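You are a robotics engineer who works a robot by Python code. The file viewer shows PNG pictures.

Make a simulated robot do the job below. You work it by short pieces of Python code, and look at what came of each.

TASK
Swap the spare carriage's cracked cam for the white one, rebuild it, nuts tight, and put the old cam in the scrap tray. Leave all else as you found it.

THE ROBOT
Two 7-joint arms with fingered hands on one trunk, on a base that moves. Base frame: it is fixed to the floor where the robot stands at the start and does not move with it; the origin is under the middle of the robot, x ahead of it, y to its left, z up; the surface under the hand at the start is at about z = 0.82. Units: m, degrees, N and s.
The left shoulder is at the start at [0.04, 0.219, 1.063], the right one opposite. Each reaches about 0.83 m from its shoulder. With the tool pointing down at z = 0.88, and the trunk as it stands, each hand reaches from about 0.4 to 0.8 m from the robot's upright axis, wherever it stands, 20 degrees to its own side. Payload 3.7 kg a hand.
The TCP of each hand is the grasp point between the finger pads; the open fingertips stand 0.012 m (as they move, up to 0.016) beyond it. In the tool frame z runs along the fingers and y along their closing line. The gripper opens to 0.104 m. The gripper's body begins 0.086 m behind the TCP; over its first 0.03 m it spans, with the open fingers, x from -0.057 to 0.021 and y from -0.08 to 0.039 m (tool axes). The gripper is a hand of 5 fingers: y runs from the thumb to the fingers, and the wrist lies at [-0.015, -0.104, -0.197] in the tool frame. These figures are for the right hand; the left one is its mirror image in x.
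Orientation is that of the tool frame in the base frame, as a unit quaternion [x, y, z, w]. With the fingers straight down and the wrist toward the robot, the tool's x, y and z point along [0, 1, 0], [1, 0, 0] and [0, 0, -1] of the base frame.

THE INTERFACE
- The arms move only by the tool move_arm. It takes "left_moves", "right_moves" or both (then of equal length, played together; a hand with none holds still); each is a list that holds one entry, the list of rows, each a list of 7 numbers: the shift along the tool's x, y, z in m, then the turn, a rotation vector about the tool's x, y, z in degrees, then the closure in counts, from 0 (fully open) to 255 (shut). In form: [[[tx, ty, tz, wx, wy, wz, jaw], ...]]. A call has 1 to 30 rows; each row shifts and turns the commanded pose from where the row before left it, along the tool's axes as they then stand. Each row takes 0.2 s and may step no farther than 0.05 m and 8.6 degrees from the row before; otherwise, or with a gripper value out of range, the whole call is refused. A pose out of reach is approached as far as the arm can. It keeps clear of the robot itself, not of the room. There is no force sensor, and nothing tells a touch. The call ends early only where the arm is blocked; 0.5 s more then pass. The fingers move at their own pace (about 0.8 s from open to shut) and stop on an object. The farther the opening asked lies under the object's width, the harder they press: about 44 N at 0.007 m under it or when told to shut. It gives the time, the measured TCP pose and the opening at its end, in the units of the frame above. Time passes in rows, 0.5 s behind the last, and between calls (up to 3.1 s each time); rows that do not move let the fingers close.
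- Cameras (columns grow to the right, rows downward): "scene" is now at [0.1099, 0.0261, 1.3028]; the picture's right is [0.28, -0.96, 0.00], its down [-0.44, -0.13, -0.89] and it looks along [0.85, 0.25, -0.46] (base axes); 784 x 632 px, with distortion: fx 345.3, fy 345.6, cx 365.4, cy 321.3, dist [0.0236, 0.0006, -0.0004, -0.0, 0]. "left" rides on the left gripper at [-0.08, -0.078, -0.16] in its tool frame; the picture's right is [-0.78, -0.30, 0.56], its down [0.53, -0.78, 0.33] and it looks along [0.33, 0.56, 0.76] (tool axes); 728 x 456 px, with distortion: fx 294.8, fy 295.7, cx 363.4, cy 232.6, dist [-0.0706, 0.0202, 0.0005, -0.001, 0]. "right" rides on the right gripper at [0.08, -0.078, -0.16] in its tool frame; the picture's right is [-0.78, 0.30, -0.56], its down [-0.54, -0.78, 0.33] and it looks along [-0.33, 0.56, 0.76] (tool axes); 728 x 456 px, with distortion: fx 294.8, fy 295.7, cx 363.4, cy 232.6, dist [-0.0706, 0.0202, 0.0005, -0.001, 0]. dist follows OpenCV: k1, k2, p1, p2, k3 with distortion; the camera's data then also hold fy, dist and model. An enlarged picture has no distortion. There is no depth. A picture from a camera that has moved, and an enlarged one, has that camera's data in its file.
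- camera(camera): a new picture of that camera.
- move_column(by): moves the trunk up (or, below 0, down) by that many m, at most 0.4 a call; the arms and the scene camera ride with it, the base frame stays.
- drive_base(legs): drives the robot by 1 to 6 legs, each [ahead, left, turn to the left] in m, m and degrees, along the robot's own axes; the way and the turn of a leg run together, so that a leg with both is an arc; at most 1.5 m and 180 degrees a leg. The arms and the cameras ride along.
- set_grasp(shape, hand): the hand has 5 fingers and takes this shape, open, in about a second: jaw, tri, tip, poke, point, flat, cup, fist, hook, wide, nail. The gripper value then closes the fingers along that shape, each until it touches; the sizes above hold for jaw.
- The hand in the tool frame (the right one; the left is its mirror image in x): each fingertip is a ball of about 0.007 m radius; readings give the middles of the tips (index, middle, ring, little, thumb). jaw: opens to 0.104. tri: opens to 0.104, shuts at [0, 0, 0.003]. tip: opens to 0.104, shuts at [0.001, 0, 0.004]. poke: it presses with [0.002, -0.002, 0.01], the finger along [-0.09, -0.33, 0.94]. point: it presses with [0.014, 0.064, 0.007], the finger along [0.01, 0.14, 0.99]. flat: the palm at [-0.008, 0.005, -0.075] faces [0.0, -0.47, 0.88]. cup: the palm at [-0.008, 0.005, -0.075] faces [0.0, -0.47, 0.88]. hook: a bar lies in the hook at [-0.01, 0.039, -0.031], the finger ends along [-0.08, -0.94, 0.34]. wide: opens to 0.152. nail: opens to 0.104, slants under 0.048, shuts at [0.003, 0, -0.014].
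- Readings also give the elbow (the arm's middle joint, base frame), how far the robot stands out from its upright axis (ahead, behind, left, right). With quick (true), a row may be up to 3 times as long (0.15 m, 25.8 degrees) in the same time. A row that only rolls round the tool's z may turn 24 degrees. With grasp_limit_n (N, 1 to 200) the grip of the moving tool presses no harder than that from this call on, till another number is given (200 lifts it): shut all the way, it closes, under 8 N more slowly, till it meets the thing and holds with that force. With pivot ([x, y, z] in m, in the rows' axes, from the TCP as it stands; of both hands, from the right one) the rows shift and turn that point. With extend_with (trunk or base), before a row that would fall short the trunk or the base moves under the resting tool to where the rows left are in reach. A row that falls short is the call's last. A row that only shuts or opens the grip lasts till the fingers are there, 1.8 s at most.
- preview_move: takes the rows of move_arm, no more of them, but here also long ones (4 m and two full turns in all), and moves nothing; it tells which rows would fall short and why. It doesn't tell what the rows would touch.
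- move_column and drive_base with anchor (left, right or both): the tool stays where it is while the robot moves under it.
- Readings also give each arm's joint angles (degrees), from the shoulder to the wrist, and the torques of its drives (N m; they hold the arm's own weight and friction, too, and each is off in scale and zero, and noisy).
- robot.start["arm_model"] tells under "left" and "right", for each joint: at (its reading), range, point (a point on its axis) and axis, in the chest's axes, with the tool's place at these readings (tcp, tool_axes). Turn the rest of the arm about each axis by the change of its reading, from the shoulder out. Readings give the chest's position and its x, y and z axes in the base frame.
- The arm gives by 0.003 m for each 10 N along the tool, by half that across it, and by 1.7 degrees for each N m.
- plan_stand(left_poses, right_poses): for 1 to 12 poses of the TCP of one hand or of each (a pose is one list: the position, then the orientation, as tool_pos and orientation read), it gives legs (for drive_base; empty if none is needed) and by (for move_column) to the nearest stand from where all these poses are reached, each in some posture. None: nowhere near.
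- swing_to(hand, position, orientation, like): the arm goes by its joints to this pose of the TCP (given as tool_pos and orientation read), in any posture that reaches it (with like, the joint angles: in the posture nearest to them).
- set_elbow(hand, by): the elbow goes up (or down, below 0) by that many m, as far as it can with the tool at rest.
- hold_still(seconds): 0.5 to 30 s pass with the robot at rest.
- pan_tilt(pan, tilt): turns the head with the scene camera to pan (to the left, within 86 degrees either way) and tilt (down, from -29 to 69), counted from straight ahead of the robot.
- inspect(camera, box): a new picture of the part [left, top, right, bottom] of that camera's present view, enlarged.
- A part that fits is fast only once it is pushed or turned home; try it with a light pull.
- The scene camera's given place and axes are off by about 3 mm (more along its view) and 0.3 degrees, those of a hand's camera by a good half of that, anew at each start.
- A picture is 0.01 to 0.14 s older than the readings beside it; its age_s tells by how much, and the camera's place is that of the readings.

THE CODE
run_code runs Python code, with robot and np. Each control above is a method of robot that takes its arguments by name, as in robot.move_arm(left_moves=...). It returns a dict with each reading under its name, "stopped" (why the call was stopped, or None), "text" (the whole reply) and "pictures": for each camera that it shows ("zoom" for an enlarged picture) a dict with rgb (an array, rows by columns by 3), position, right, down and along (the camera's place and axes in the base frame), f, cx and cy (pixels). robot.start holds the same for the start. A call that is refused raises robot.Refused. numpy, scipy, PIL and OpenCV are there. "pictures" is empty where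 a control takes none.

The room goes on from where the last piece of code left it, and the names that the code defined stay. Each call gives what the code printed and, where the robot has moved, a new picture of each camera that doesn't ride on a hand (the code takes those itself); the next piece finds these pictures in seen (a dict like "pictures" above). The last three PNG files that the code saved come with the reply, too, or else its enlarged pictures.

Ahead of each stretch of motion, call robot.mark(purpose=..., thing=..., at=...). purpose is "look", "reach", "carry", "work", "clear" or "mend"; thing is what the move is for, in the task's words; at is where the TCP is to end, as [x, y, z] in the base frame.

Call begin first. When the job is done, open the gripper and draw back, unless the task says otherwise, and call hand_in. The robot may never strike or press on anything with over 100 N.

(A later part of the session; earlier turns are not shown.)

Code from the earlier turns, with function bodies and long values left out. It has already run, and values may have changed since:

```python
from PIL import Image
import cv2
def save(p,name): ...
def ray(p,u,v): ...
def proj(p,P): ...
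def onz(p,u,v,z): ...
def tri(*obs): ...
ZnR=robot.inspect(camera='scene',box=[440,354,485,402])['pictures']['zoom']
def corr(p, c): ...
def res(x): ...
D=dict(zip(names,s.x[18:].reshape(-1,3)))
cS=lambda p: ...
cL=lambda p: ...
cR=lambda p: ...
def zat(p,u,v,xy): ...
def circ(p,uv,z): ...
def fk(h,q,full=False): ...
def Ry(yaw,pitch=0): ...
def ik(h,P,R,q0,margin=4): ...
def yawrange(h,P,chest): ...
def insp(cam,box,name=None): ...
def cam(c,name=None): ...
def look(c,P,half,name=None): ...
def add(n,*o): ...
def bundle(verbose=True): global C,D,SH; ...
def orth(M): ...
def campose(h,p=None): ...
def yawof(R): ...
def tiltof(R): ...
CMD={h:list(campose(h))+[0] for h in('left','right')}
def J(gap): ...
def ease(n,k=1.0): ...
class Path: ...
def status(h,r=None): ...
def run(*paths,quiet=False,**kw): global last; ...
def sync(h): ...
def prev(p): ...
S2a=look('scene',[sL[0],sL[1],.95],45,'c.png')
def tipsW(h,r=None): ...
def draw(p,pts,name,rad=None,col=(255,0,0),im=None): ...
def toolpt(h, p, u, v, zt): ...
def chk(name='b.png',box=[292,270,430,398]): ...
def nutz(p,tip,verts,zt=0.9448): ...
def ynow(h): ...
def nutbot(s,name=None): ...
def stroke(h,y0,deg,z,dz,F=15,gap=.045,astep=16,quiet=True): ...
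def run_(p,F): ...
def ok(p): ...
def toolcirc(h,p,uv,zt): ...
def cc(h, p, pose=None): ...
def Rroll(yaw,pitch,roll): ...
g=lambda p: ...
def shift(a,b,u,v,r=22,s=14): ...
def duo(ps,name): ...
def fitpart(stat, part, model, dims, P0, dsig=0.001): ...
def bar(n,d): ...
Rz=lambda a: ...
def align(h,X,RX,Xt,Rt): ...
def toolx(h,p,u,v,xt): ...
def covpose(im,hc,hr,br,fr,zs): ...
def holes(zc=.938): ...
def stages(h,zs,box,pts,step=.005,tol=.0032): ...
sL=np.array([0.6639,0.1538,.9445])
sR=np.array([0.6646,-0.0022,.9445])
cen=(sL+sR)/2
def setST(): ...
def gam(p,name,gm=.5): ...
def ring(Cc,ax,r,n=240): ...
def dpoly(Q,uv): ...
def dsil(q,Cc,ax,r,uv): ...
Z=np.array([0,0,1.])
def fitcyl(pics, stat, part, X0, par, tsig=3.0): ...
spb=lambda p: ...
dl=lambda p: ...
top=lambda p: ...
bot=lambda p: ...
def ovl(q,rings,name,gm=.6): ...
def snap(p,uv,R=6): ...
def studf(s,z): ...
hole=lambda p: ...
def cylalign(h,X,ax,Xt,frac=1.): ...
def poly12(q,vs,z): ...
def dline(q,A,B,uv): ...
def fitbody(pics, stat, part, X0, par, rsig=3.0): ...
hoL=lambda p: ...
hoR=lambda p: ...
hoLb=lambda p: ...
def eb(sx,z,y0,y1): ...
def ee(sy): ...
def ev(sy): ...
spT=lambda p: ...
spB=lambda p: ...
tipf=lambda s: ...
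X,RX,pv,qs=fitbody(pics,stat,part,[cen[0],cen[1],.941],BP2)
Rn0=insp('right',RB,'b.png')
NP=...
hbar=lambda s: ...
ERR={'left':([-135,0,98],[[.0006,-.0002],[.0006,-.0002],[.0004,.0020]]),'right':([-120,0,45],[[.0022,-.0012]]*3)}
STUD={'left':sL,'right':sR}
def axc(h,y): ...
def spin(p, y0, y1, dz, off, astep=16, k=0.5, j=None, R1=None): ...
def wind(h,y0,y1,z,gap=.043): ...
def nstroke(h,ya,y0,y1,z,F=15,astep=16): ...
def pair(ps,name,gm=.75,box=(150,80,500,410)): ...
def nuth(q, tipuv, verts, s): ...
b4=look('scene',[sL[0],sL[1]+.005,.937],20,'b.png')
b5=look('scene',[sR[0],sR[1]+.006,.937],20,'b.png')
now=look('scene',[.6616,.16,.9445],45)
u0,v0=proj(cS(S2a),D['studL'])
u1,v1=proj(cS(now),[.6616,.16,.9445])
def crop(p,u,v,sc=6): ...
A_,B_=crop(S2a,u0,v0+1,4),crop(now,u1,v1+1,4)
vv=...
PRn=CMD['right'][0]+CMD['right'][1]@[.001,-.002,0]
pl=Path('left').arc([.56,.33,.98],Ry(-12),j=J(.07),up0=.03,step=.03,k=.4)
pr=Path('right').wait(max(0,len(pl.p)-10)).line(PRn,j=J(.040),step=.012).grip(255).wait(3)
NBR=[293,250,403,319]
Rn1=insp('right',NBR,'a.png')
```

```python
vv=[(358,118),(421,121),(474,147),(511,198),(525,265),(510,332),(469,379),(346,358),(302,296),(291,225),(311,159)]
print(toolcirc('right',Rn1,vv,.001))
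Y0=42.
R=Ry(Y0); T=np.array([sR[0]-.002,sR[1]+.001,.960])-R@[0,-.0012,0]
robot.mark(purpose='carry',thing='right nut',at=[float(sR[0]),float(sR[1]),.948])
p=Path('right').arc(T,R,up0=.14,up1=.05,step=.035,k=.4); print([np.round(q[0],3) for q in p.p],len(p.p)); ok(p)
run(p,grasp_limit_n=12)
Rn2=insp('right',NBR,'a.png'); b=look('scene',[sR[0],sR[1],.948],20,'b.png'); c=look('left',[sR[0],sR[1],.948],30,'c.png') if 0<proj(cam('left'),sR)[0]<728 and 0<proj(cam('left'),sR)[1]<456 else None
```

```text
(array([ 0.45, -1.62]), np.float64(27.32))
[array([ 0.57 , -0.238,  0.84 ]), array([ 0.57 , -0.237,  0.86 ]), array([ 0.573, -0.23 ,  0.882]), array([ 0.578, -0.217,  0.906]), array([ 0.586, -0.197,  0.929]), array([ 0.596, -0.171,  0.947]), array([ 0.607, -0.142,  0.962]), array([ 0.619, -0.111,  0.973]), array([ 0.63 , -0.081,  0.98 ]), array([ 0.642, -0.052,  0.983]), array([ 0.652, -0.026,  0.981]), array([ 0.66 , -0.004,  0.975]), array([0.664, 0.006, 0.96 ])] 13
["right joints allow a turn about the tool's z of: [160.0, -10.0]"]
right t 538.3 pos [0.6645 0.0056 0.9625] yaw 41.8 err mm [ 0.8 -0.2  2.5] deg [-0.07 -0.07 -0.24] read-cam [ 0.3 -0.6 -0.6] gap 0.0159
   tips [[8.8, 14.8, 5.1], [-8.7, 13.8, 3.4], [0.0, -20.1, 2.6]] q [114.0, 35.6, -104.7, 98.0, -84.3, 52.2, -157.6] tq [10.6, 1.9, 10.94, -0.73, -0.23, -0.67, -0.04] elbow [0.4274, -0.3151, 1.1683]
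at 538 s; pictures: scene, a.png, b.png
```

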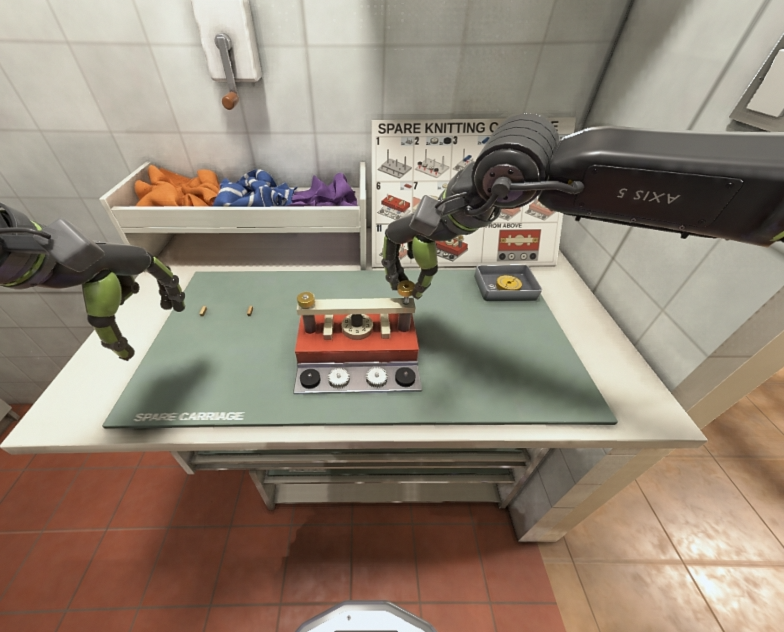

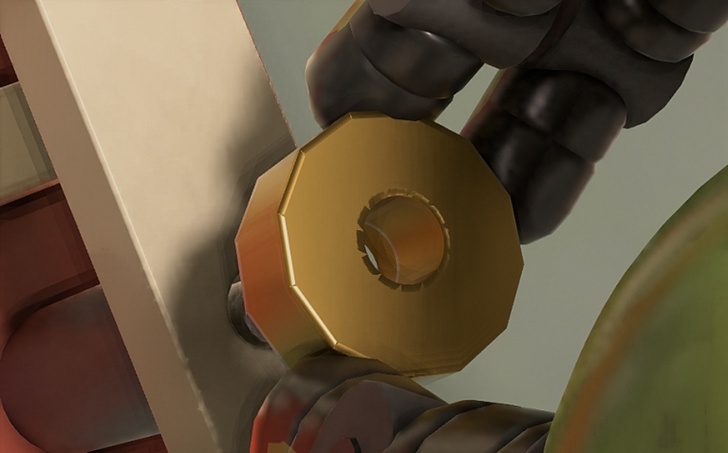

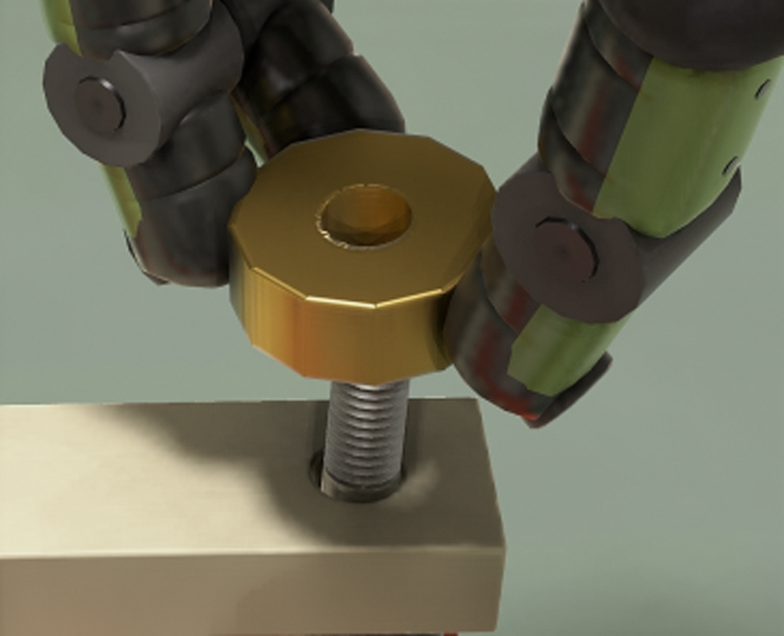

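```python
NP.update(hx=(0,.0005),hy=(.0002,.0004))
pics={'R':cc('right',Rn2),'S':cS(b)}
stat=[('R','rim',hbar(sR),snap(Rn2,[(227,305),(232,286),(238,333),(258,345)],2)),('R','rim',lambda p:([sR[0],sR[1],.8704],.0099),snap(Rn2,[(3,350),(3,390),(20,428)],3)),
('S','sil',studf(sR,.93),snap(b,[(329,395),(324,460),(408,395),(403,460)],3)),('S','rim',studf(sR,.9276),[(338,486),(362,492),(385,489)]),('S','rim',hbar(sR),snap(b,[(308,471),(320,494),(355,503),(392,494),(405,478)],3))]
part=[('R','rim',top,[(350,113),(470,141),(510,194),(523,262),(507,328),(461,372),(335,348),(294,286),(281,215),(300,150)]),('R','rim',bot,[(257,178),(234,241),(246,310)]),
('S','rim',top,[(357,128),(430,138),(482,166),(292,142),(229,229),(252,268),(308,299),(375,307),(441,291)]),('S','rim',bot,[(249,343),(304,375),(376,384),(446,369)]),('S','rim',hole,snap(b,[(320,217),(333,195),(365,186),(398,195),(412,216),(398,238),(365,247),(333,240)],3))]
X,ax,pv,qs=fitcyl(pics,stat,part,[sR[0],sR[1],.948],NP,tsig=7)
print((X-sR)*1000)
rg=[(X,ax,pv['r']),(X+ax*pv['h'],ax,pv['r']),(X+ax*pv['h'],ax,pv['rh']),([sR[0],sR[1],.9276],Z,.004),(sR,Z,.003),([sR[0],sR[1],.8704],Z,.0099)]
for k,n in zip('RS','ab'): ovl(qs[k],rg,n+'.png')
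```

```text
chi2 40.8 dof 50 max 2.5 X [0.661  0.0058 0.9532] +- [0.3  0.13 0.31] lean deg [-1.33  4.07] +- [0.39 0.51] {'rs': np.float64(3.96), 'h': np.float64(10.04), 'r': np.float64(13.55), 'rh': np.float64(4.53), 'hx': np.float64(-0.61), 'hy': np.float64(0.59), 'rb': np.float64(4.97)} cams [ 0.5  0.3  1.7  0.1 -0.1 -0.6]
[-3.8312  1.8563  8.66  ]
at 538 s; pictures: a.png, b.png
```

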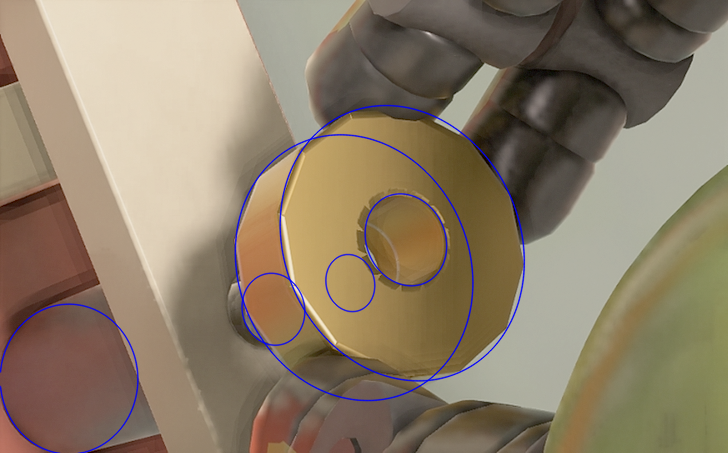

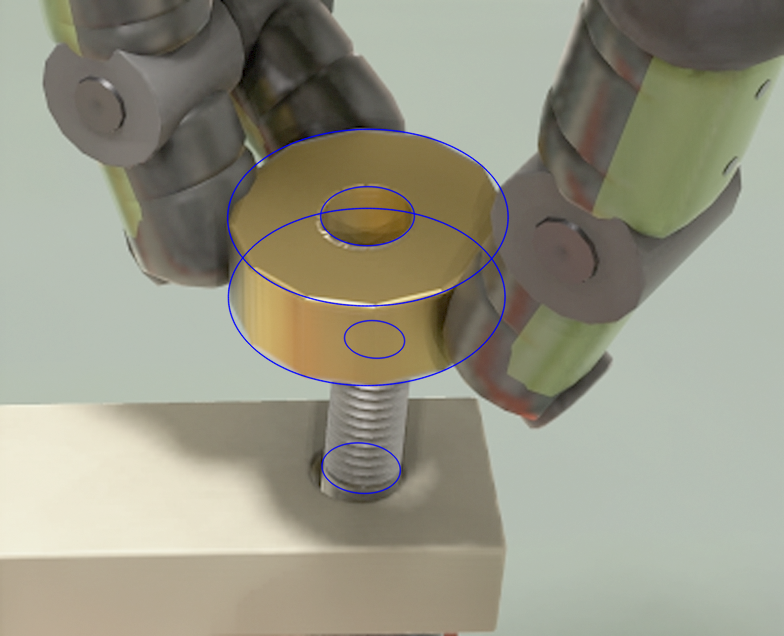

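```python
P,R=cylalign('right',X,ax,[sR[0]-.0003,sR[1],.9467],.95); print(P)
p=Path('right').line(P,R,n=2); ok(p); run(p,grasp_limit_n=12)
Rn3=insp('right',NBR,'a.png'); b=look('scene',[sR[0],sR[1],.946],20,'b.png'); c=insp('right',[230,215,430,340],'c.png'); print(shift(Rn2,Rn3,400,240,r=50))
```

```text
[0.6674 0.0034 0.9535]
["right joints allow a turn about the tool's z of: [160.0, 0.0]"]
right t 539.2 pos [0.67   0.0027 0.9557] yaw 41.8 err mm [ 2.6 -0.7  2.3] deg [-0.1  -0.25 -0.2 ] read-cam [-1.6 -0.5 -0.1] gap 0.0159
   tips [[8.8, 14.8, 5.1], [-8.7, 13.8, 3.4], [0.0, -20.1, 2.6]] q [111.3, 37.7, -103.6, 97.4, -82.5, 49.6, -159.8] tq [9.95, 1.38, 11.09, -1.07, -0.06, -0.86, 0.09] elbow [0.4272, -0.3271, 1.153]
(-1.04, -1.22, 0.71)
at 539 s; pictures: scene, a.png, b.png, c.png
```

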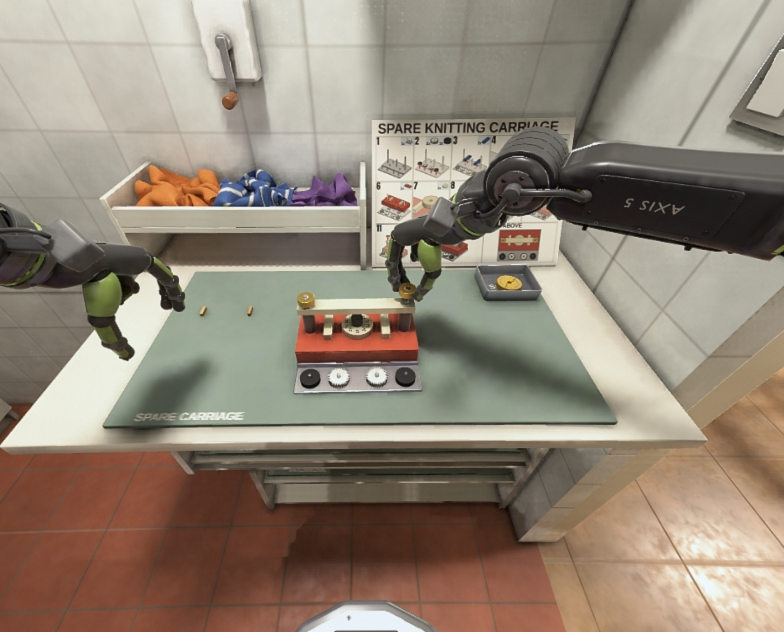

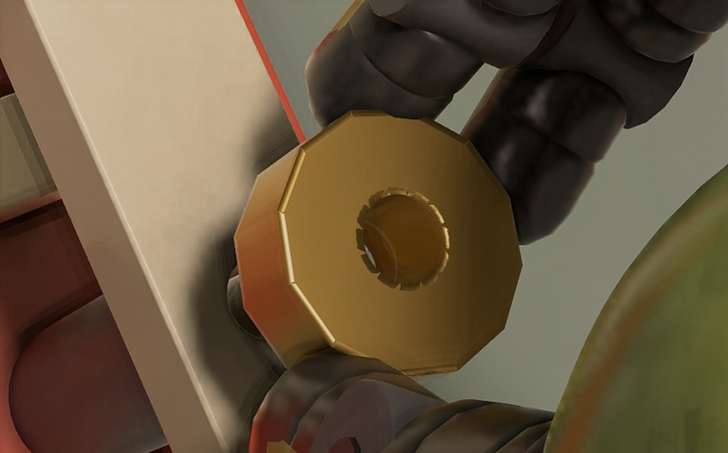

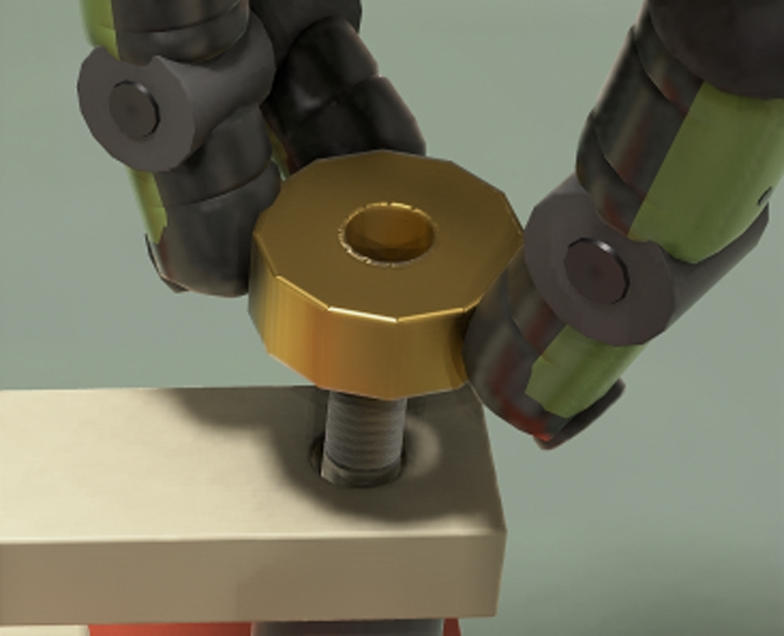

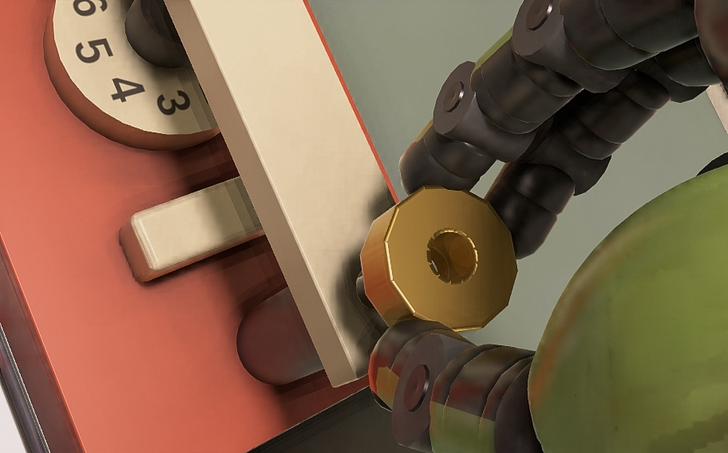

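```python
yb=np.arctan2(-(sL-sR)[0],(sL-sR)[1]); Rc=Rz(np.degrees(yb)); print(np.degrees(yb))
def hpt(p,x,y,z): 
    return np.array([sR[0]+p['hx'],sR[1]+p['hy'],.9277])+Rz(np.degrees(yb+p['hr']))@np.array([x,y,z])
NP2=dict(NP); NP2.update(hr=(0,.005),hx=(-.0005,.0004),hy=(.0005,.0003),w=(.012,.0001),t=(.0113,.0002),sx=(0,.0003),sy=(0,.0003))
hl_=lambda sx,z:(lambda p:(hpt(p,sx*p['w'],0,-z*p['t']),hpt(p,sx*p['w'],.05,-z*p['t'])))
he_=lambda p:(hpt(p,-.012,-.014,0),hpt(p,.012,-.014,0))
pics={'R':cc('right',Rn3),'Rw':cc('right',c),'S':cS(b)}
stat=[('R','rim',hbar(sR),snap(Rn3,[(227,298),(232,277),(238,325),(256,338)],2)),('R','rim',lambda p:([sR[0]+p['sx'],sR[1]+p['sy'],.8704],.0099),snap(Rn3,[(20,352),(9,400),(22,440)],3)),
('R','line',hl_(1,0),snap(Rn3,[(243,16),(292,128)],3)),('R','line',hl_(-1,1),snap(Rn3,[(30,125),(100,285),(160,420)],3)),('R','line',hl_(-1,0),[(52,45),(140,250),(215,420)]),('Rw','line',he_,snap(c,[(362,377)],2)),
('S','sil',studf(sR,.93),snap(b,[(328,405),(324,450),(407,408),(403,450)],3)),('S','rim',studf(sR,.9276),[(338,471),(362,477),(385,474)]),('S','rim',hbar(sR),snap(b,[(308,456),(320,479),(355,488),(392,479),(405,463)],3)),
('S','line',hl_(1,0),snap(b,[(30,390),(140,389)],3)),('S','line',hl_(-1,0),snap(b,[(30,541),(480,533)],3)),('S','line',hl_(-1,1),snap(b,[(40,624),(200,621),(470,616)],3)),('S','line',he_,snap(b,[(488,425),(502,510)],3))]
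part=[('R','rim',top,[(350,111),(469,140),(509,193),(522,260),(506,326),(460,370),(334,346),(293,284),(280,212),(299,147)]),('R','rim',bot,[(257,175),(234,238),(245,307)]),
('S','rim',top,[(382,149),(453,162),(503,192),(316,160),(251,240),(273,281),(329,311),(396,321)]),('S','rim',bot,[(269,354),(320,388),(391,400),(460,388)]),('S','rim',hole,snap(b,[(342,233),(356,211),(388,204),(420,212),(434,234),(420,255),(388,263),(355,256)],3))]
X,RX,pv,qs=fitbody(pics,stat,part,[sR[0],sR[1],.9465],NP2,rsig=5); ax=RX[:,2]
print((X-sR)*1000,np.degrees(ax[:2]), qs['R']['position']-pics['R']['position'])
```

```text
1.1984253665008806
Traceback (most recent call last):
  File "code215", line 14, in <module>
    X,RX,pv,qs=fitbody(pics,stat,part,[sR[0],sR[1],.9465],NP2,rsig=5); ax=RX[:,2]
               ~~~~~~~^^^^^^^^^^^^^^^^^^^^^^^^^^^^^^^^^^^^^^^^^^^^^^^
  File "code177", line 27, in fitbody
    s=least_squares(res,np.r_[X0,0,0,0,[par[n][0] for n in pn],np.zeros(6*len(cs))],x_scale=1e-3,loss='soft_l1',f_scale=1.5); res(s.x,True)
  File "code177", line 22, in res
    e=one(qs[k],kind,fn(pv),uv,X_,R_)/(.8+qs[k]['f']/5000); r+=list(e)
      ~~~^^^^^^^^^^^^^^^^^^^^^^^^^^^^
  File "code177", line 15, in one
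    Cc=X+R@np.array(g_[0])
         ~^~~~~~~~~~~~~~~~
ValueError: matmul: Input operand 1 does not have enough dimensions (has 0, gufunc core with signature (n?,k),(k,m?)->(n?,m?) requires 1)
at 539 s; pictures: none, as the robot has not moved
```

```python
def tov(L_): return [(k,kind,(lambda p,fn=fn:([0,0,fn(p)[0]],fn(p)[1])),uv) for k,kind,fn,uv in L_]
X,RX,pv,qs=fitbody(pics,stat,tov(part),[sR[0],sR[1],.9465],NP2,rsig=5); ax=RX[:,2]
print((X-sR)*1000,np.degrees(ax[:2]), qs['R']['position']-pics['R']['position'])
```

```text
R line (52, 45) [-3.6 -1.7 -1.7]
chi2 81.6 dof 67 X [0.6643 0.0034 0.9465] +- [0.41 0.16 0.36] rot [-1.11 -0.28 -0.  ] +- [0.61 0.46 5.  ] {'rs': 3.96, 'h': 10.0, 'r': 13.57, 'rh': 4.5, 'hx': -0.83, 'hy': 0.61, 'rb': 4.82, 'hr': 1.74, 'w': 11.87, 't': 11.64, 'sx': -0.18, 'sy': 0.23}
[-0.5453 -0.5602  2.0315] [-0.283   1.1119] [-0.001  -0.0001  0.0008]
at 539 s; pictures: none, as the robot has not moved
```

```python
P,R=cylalign('right',X,ax,[sR[0]-.0002,sR[1],.9448],.4)
p=Path('right').line(P,R,n=1).by([0,0,-.0072],step=.0036,k=0); ok(p)
run(p,grasp_limit_n=12)
Rn4=insp('right',NBR,'a.png'); b=look('scene',[sR[0],sR[1],.940],20,'b.png'); print(shift(Rn3,Rn4,295,250,r=35),shift(Rn3,Rn4,490,200,r=30)); print(nutbot(sR))
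```

```text
["right joints allow a turn about the tool's z of: [170.0, 0.0]"]
right t 540.4 pos [0.669  0.0035 0.9456] yaw 41.8 err mm [ 1.2 -0.4  1.1] deg [-0.17 -0.15 -0.19] read-cam [-2.4 -0.5 -0. ] gap 0.0162
   tips [[8.8, 14.8, 5.1], [-8.9, 12.0, 3.5], [0.0, -20.1, 2.6]] q [110.2, 37.8, -103.9, 97.6, -83.3, 48.6, -159.5] tq [12.12, 0.33, 12.02, -0.62, 0.0, -1.03, 0.01] elbow [0.4299, -0.3271, 1.1507]
(0.01, 1.08, 0.98) (-2.15, 2.21, 0.98)
0.9367961321762075
at 540 s; pictures: scene, a.png, b.png
```

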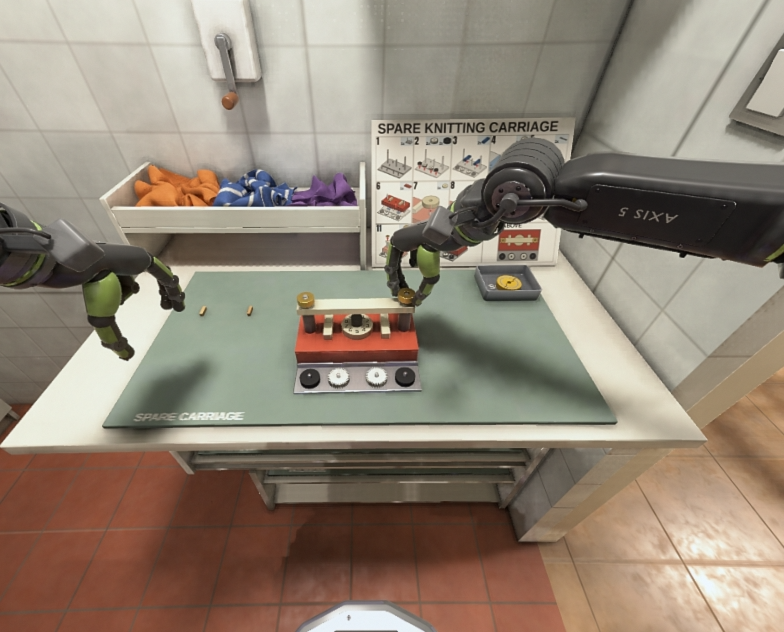

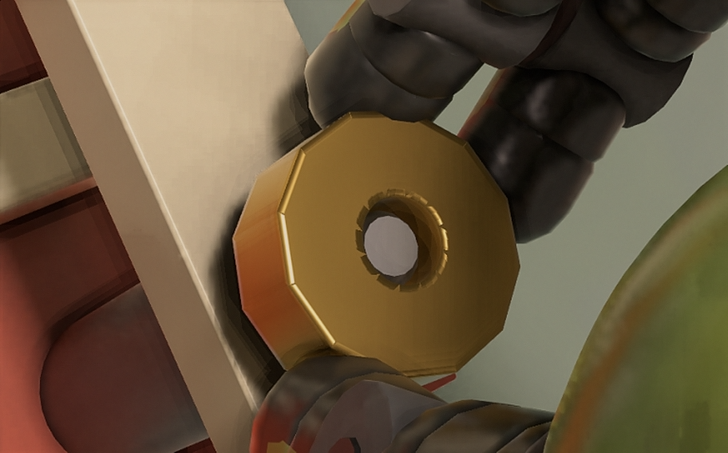

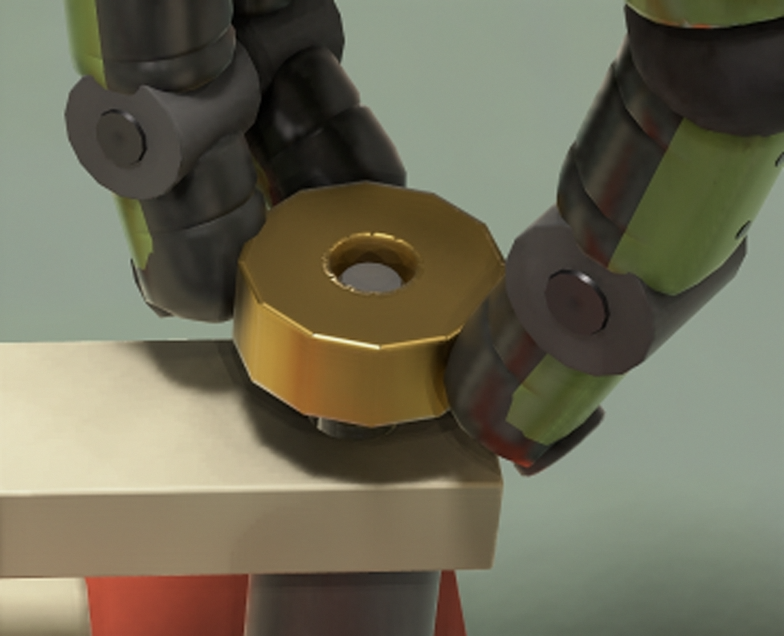

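```python
vv=[(351,112),(467,142),(507,195),(519,262),(503,328),(457,371),(334,347),(293,285),(280,213),(299,148)]
for zt in (-.002,-.001): print(toolcirc('right',Rn4,vv,zt))
P,R=CMD['right'][:2]; offR=np.array([.0021,-.0024,.004]); e45=sR[:2]-(P+R@offR)[:2]; print('e',e45*1000)
ERR['right']=([-120,-60,0,42],[[.0012,-.0005],[.0018,-.0008],[.0018,-.0008],list(e45)])
robot.mark(purpose='work',thing='right nut',at=[float(sR[0]),float(sR[1]),.942])
p=Path('right').by([0,0,-.0013],n=1); spin(p,42,-48,-.0003,offR,astep=8.3); ok(p)
run(p,grasp_limit_n=12)
Rn5=insp('right',NBR,'a.png'); b=look('scene',[sR[0],sR[1],.940],20,'b.png'); print(shift(Rn4,Rn5,295,250,r=35))
```

```text
(array([ 3.09, -2.66]), np.float64(27.04))
(array([ 2.61, -2.19]), np.float64(27.22))
e [ 0.3518 -0.2472]
["right joints allow a turn about the tool's z of: [250.0, -100.0]"]
right t 543.7 pos [0.6649 0.0018 0.9446] yaw -48.1 err mm [2.1 0.4 1.7] deg [-0.11 -0.37 -0.06] read-cam [-0.6  1.3 -0.5] gap 0.0149
   tips [[9.7, 14.3, 3.8], [-8.9, 12.0, 3.5], [0.7, -19.0, 2.9]] q [119.5, 12.5, -113.4, 94.1, -96.7, 91.6, -54.3] tq [9.35, 3.77, 6.32, -1.51, -0.04, 0.85, -0.11] elbow [0.4571, -0.1984, 1.2091]
(7.0, -14.0, 0.16)
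at 544 s; pictures: scene, a.png, b.png
```

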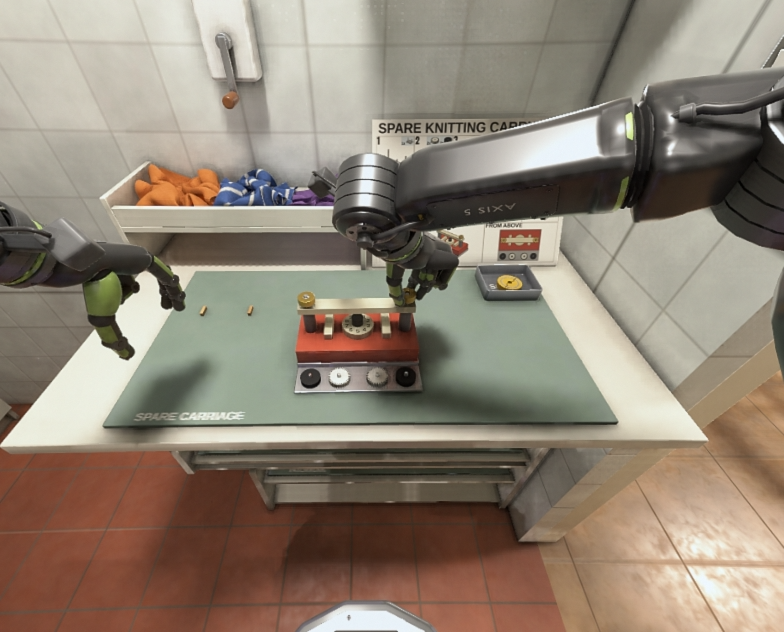

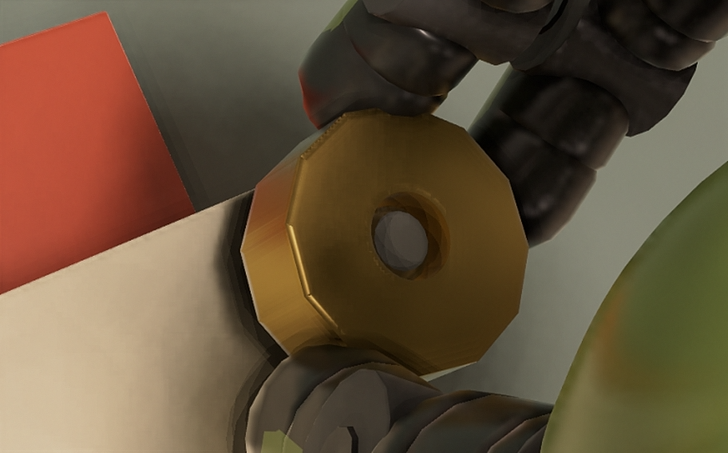

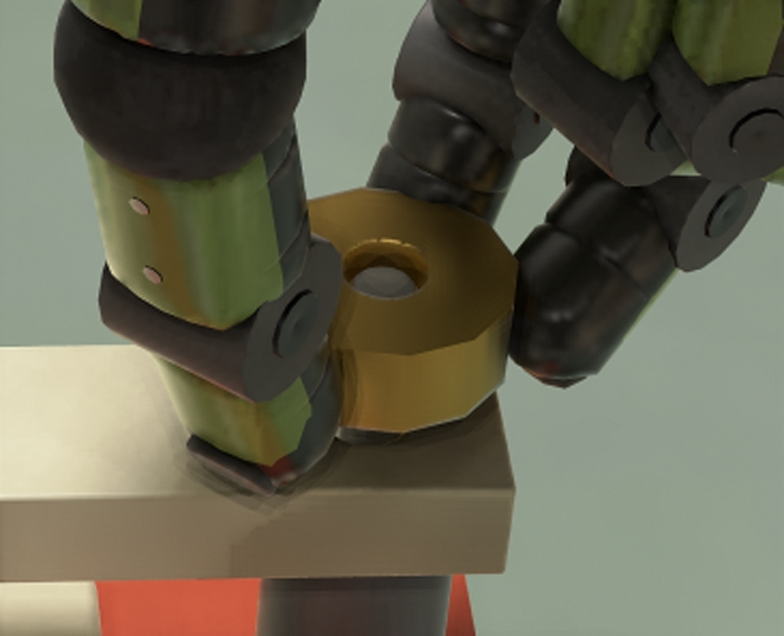

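```python
for y1 in (-138,-168,-198):
    p=Path('right'); spin(p,-48,y1,-.0003,offR,astep=8.3,k=0); print(y1); prev(p)
```

```text
-138
right hand would fall short: row 11 (row 11: joint 3, 6 at its end (1 is at the shoulder); short by 0.002 m and 8.0 degrees; the last pose is in reach with the trunk moved by 0.05 m; with extend_with the robot looks for a place from which the rows are in reach)
right fingertips at the last pose, as now bent (base frame): [[0.658, -0.012, 0.939], [0.646, 0.003, 0.939], [0.645, 0.032, 1.007], [0.639, 0.041, 1.011], [0.676, 0.016, 0.94]]
-168
right hand would fall short: row 11, 12, 13, 14, 15 (row 11: joint 3, 6 at its end (1 is at the shoulder); short by 0.002 m and 6.0 degrees; no clear posture reaches the last pose from here; it does with the base 0.1 m ahead and 0.0 to the left; it does with the tool turned by [6.0, -29.0, 2.0] degrees about the base axes; with extend_with the robot looks for a place from which the rows are in reach)
right fingertips at the last pose, as now bent (base frame): [[0.65, -0.006, 0.939], [0.647, 0.012, 0.939], [0.662, 0.038, 1.007], [0.661, 0.049, 1.011], [0.681, 0.009, 0.94]]
-198
right hand would fall short: row 11, 12, 13, 14, 15, 16, 17, 18, 19 (row 11: joint 3, 6 at its end (1 is at the shoulder); short by 0.002 m and 4.0 degrees; no clear posture reaches the last pose from here; it does with the base 0.1 m ahead and 0.0 to the left; it does with the tool turned by [7.0, -13.0, 0.0] degrees about the base axes; with extend_with the robot looks for a place from which the rows are in reach)
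right fingertips at the last pose, as now bent (base frame): [[0.646, 0.002, 0.939], [0.653, 0.02, 0.939], [0.678, 0.035, 1.007], [0.683, 0.045, 1.011], [0.68, 0.0, 0.94]]
at 544 s; pictures: scene
```

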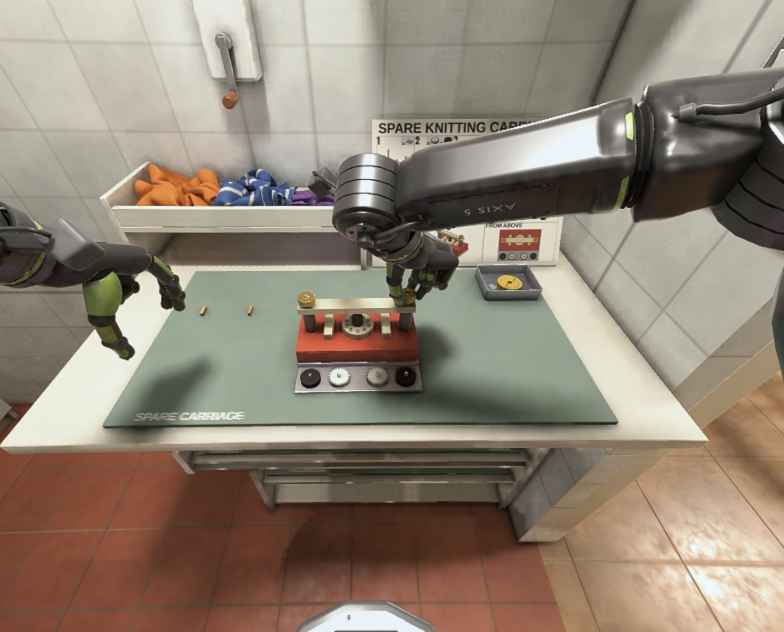

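```python
p=Path('right'); spin(p,-48,-118,-.0002,offR,astep=8.3); ok(p); run(p,grasp_limit_n=12)
Rn6=insp('right',NBR)
off0=np.array([.0005,-.001,.005])
p=wind('right',-118,45,.9438); q=Path('right'); q.p=[p.end]; spin(q,45,-120,-.0005,off0,astep=16); ok(p)
run_(p,14); status('right'); Rn7=insp('right',NBR); run_(q,14); status('right')
Rn8=insp('right',NBR); pair([Rn6,Rn7,Rn8],'a.png',box=(220,80,560,410)); b=look('scene',[sR[0],sR[1],.940],20,'b.png')
```

```text
["right joints allow a turn about the tool's z of: [10.0, -170.0]"]
right t 546.3 pos [0.6628 0.0037 0.943 ] yaw -118.2 err mm [2.4 0.1 0.3] deg [-0.27 -0.2  -0.13] read-cam [ 0.2 -0.9  0.6] gap 0.015
   tips [[8.8, 12.3, 5.1], [-9.0, 11.5, 2.4], [-0.6, -20.7, 2.8]] q [114.0, -9.4, -127.5, 48.6, -59.7, 114.9, -17.3] tq [10.28, 3.8, 4.01, -0.73, 0.77, 1.63, -0.08] elbow [0.4679, -0.0796, 1.1774]
right t 551.8 pos [0.6682 0.0052 0.9449] yaw 44.6 err mm [2.6 0.6 1.1] deg [ 0.18 -0.21 -0.36] read-cam [-2.  -0.6 -0. ] gap 0.0193
   tips [[8.7, 14.7, 3.7], [-7.5, 14.4, 3.0], [-0.2, -19.5, 3.1]] q [109.9, 36.4, -102.5, 97.5, -85.3, 51.6, -161.6] tq [10.56, 1.45, 10.87, -0.28, -0.06, -0.71, -0.02] elbow [0.431, -0.3222, 1.1521]
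right t 555.1 pos [0.6629 0.0039 0.9453] yaw -120.3 err mm [0.1 0.1 2. ] deg [ 0.05  0.18 -0.29] read-cam [ 1.3  0.6 -1.7] gap 0.0183
   tips [[8.7, 14.7, 3.7], [-9.1, 13.8, 4.8], [-0.3, -19.2, 2.9]] q [113.9, -10.5, -132.2, 43.1, -52.5, 115.1, -22.0] tq [11.47, 4.92, 3.91, -2.11, -0.23, 0.66, 0.01] elbow [0.4718, -0.0773, 1.1753]
at 555 s; pictures: scene, a.png, b.png
```

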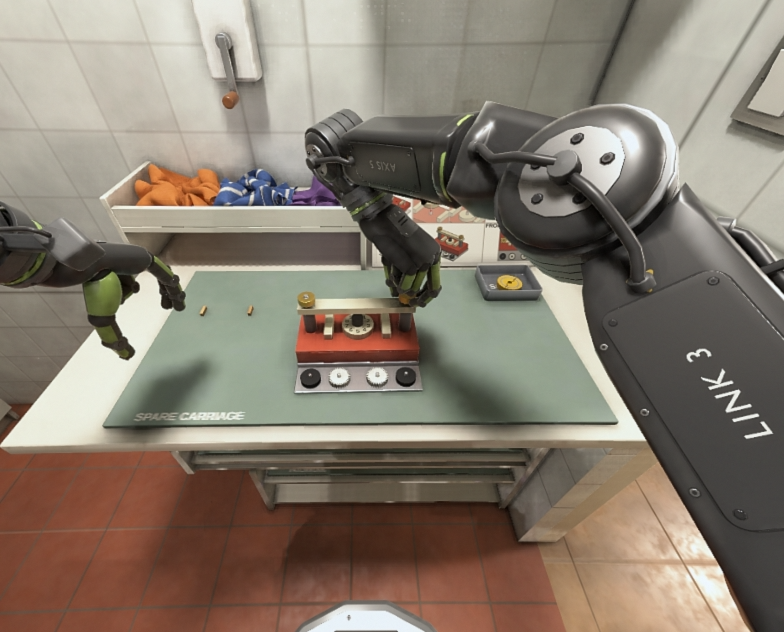

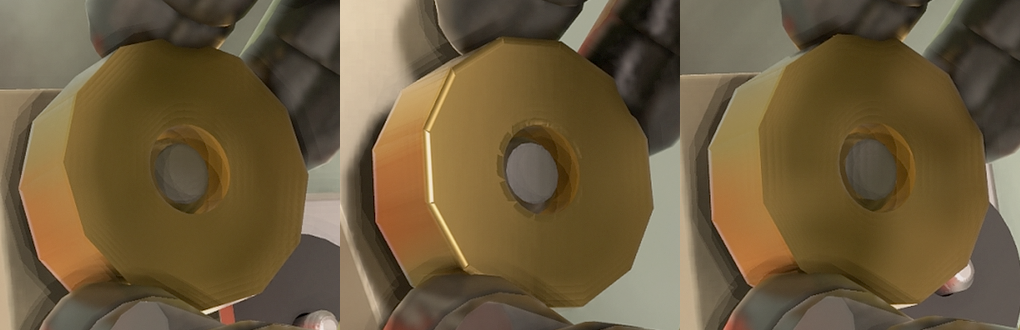

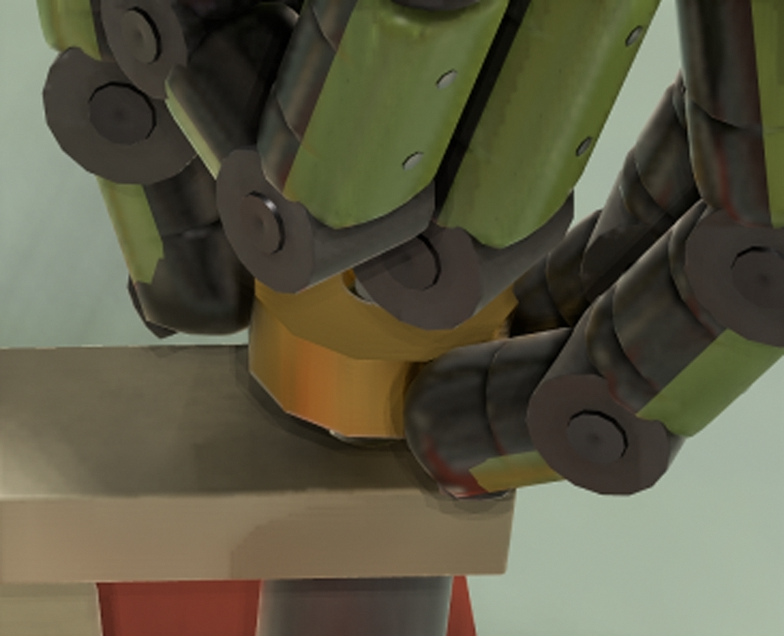

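```python
for z in (.9434,.9428,.9422): nstroke('right',-120,45,-120,z,F=14)
status('right'); Rn9=insp('right',NBR,'a.png'); ck0=chk('c.png')
```

```text
right t 580.8 pos [0.6642 0.003  0.9436] yaw -120.4 err mm [ 1.5 -0.8  2. ] deg [-0.39  0.16 -0.35] read-cam [-0.5  2.   0. ] gap 0.0179
   tips [[10.1, 14.4, 4.2], [-10.0, 13.0, 2.9], [1.9, -19.2, 2.7]] q [113.6, -10.7, -132.0, 43.1, -53.0, 115.2, -21.4] tq [12.79, 3.25, 5.51, -2.33, 0.38, 0.85, -0.05] elbow [0.4688, -0.0769, 1.1747]
at 581 s; pictures: scene, a.png, c.png
```

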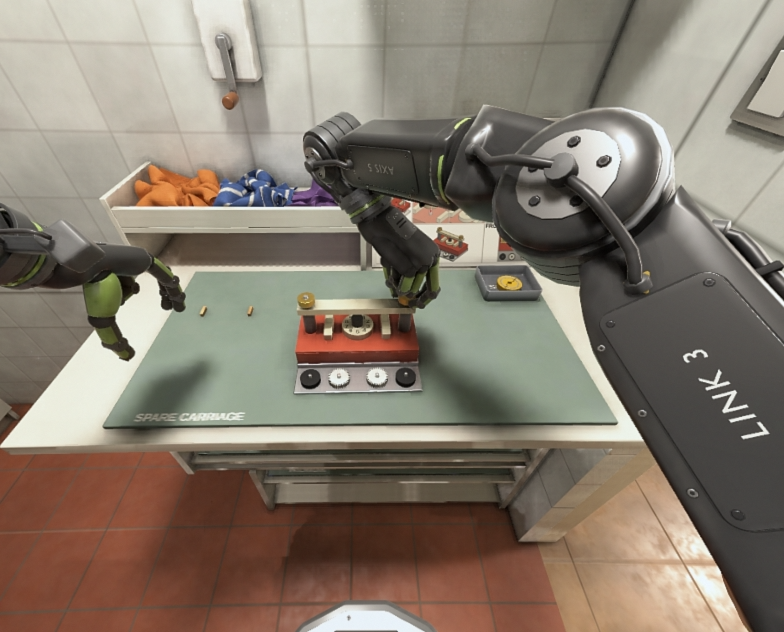

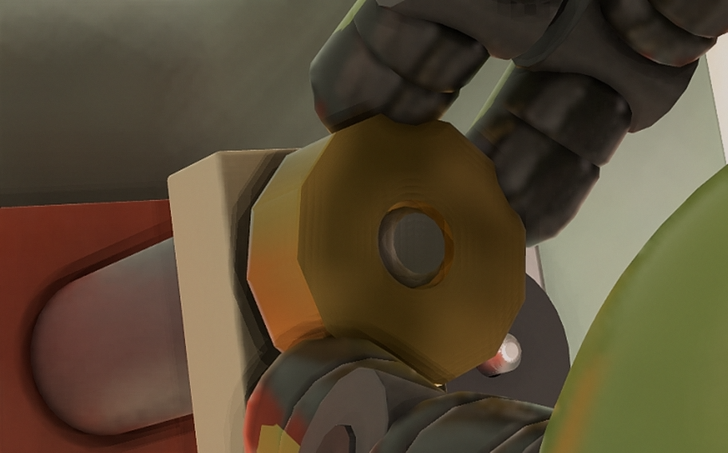

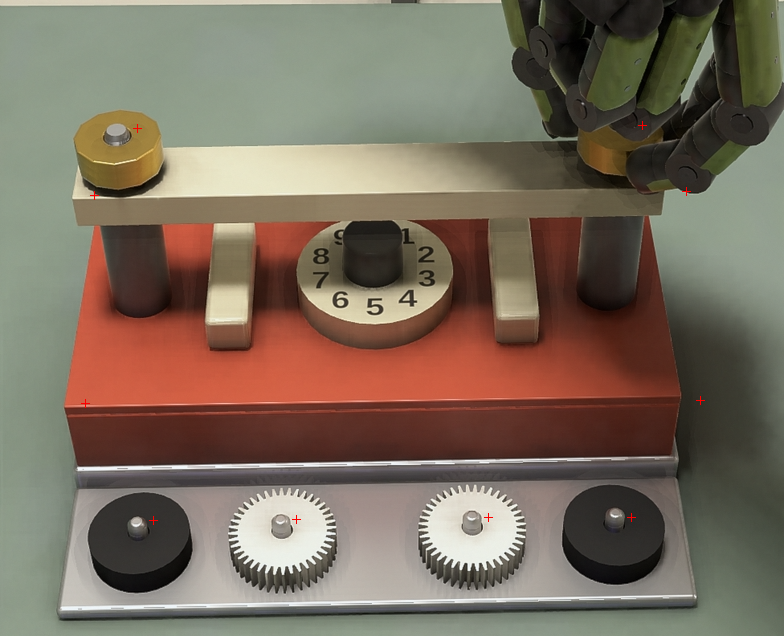

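```python
for z in (.9417,.9412,.9410): nstroke('right',-120,45,-120,z,F=15)
status('right'); Rn10=insp('right',NBR,'a.png'); ck1=insp('scene',[292,270,430,398],'c.png'); print([shift(ck0,ck1,*p_) for p_ in [(117,135),(137,525),(613,520),(675,400)]])
```

```text
right t 606.0 pos [0.6642 0.0037 0.9408] yaw -120.4 err mm [ 1.5 -0.1  0.4] deg [-0.41 -0.08 -0.43] read-cam [-0.5  0.9  0.5] gap 0.0178
   tips [[9.3, 14.1, 4.1], [-7.7, 13.4, 3.0], [1.2, -19.1, 2.8]] q [113.6, -10.6, -131.5, 43.1, -53.4, 115.4, -21.2] tq [12.09, 3.6, 6.03, -1.81, 1.05, 1.26, -0.07] elbow [0.4705, -0.0768, 1.1737]
[(-1.15, -2.42, 0.92), (-1.09, -1.77, 0.99), (-0.35, -1.58, 0.97), (-0.05, -1.84, 0.98)]
at 606 s; pictures: scene, a.png, c.png
```

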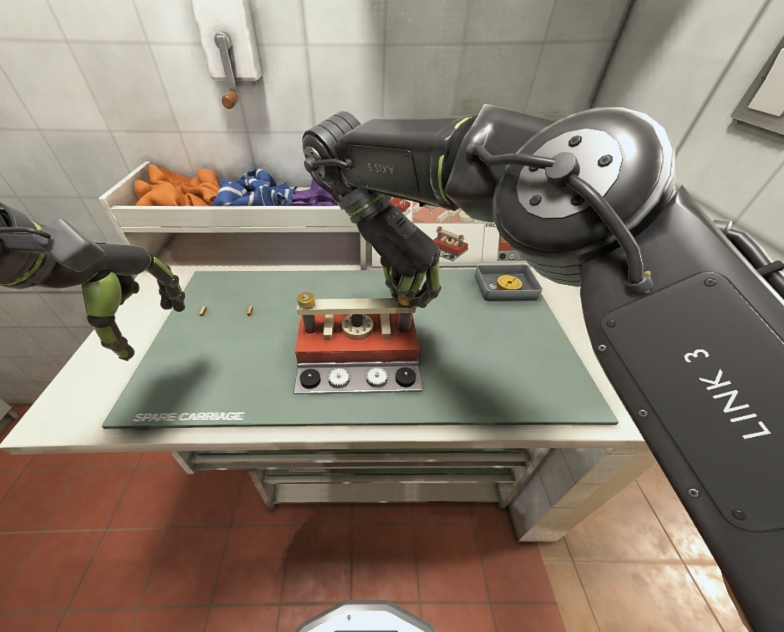

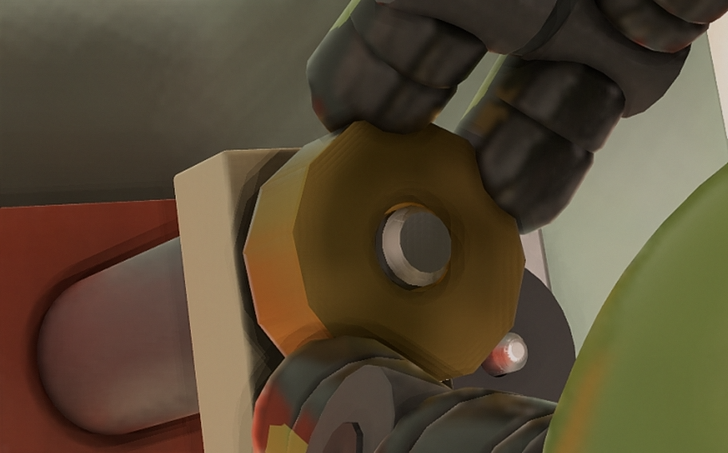

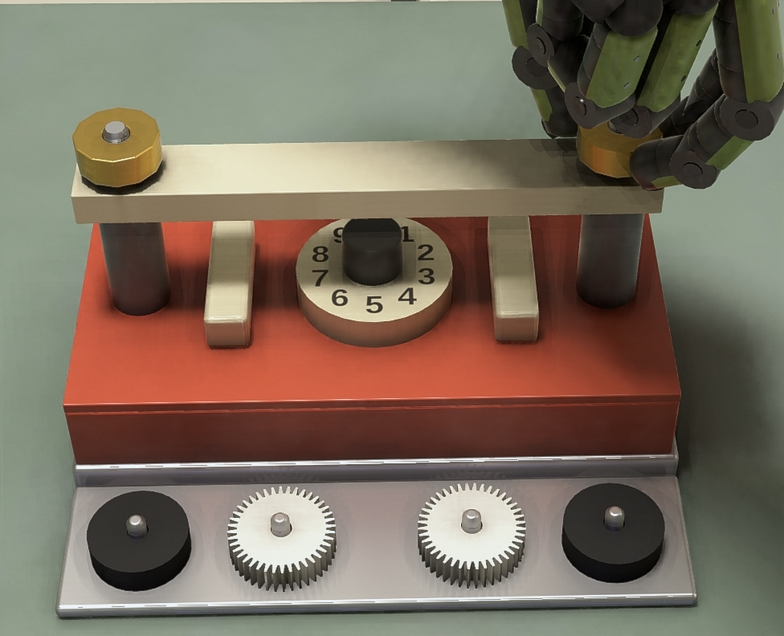

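```python
print('start right',nuth(cS(ZnR),(418,114),[(370,77),(420,77),(468,89),(503,115),(518,148),(504,174),(467,185),(413,184),(362,170),(327,144),(315,114),(331,90)],D['studR']))
def phase(h,p,vv,zt=0.):
    Pp=np.array([toolpt(h,p,u,v,zt)[:2] for u,v in vv]); A=np.c_[2*Pp,np.ones(len(Pp))]; s=np.linalg.lstsq(A,(Pp**2).sum(1),rcond=None)[0]; d=Pp-s[:2]
    ph=np.degrees(np.angle(np.exp(12j*np.arctan2(d[:,0],d[:,1])).mean())/12); y=yawof(campose(h,p)[1])
    return round(ph,1),round((ph+y+15)%30-15,1),np.round(s[:2]*1000,1)
print(phase('right',Rn10,[(361,120),(311,161),(293,228),(309,305),(471,373),(509,329),(525,264),(470,139)]))
nstroke('right',-120,45,-75,.9410,F=18,astep=14); status('right')
Rn11=insp('right',NBR,'a.png'); ck2=insp('scene',[292,270,430,398]); print([shift(ck1,ck2,*p_) for p_ in [(117,135),(137,525),(613,520),(675,400)]]); b=look('scene',[sR[0],sR[1],.938],20,'b.png')
```

```text
start right (np.float64(2.6), np.float64(13.48), 0.1, array([-0.29, -0.11,  0.38, -0.08,  0.1 ,  0.52, -0.01, -0.28,  0.01, -0.13, -0.03, -0.08]))
(np.float64(-9.3), np.float64(-9.8), array([ 0.9, -1.7]))
right t 614.4 pos [0.6672 0.0038 0.9426] yaw -75.1 err mm [4.2 0.2 2. ] deg [-0.75 -0.29 -0.11] read-cam [-1.1 -1.2  0.4] gap 0.0157
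   tips [[9.1, 12.8, 4.9], [-7.9, 14.8, 4.2], [0.1, -18.6, 3.0]] q [116.3, 2.2, -115.3, 73.9, -83.0, 104.4, -43.4] tq [11.15, 2.19, 8.22, -1.08, 0.45, 0.76, -0.12] elbow [0.4715, -0.1451, 1.1972]
[(-0.13, 2.37, 0.88), (-0.23, 1.84, 0.99), (-0.59, 1.78, 0.95), (-0.77, 1.83, 0.81)]
at 614 s; pictures: scene, a.png, b.png
```

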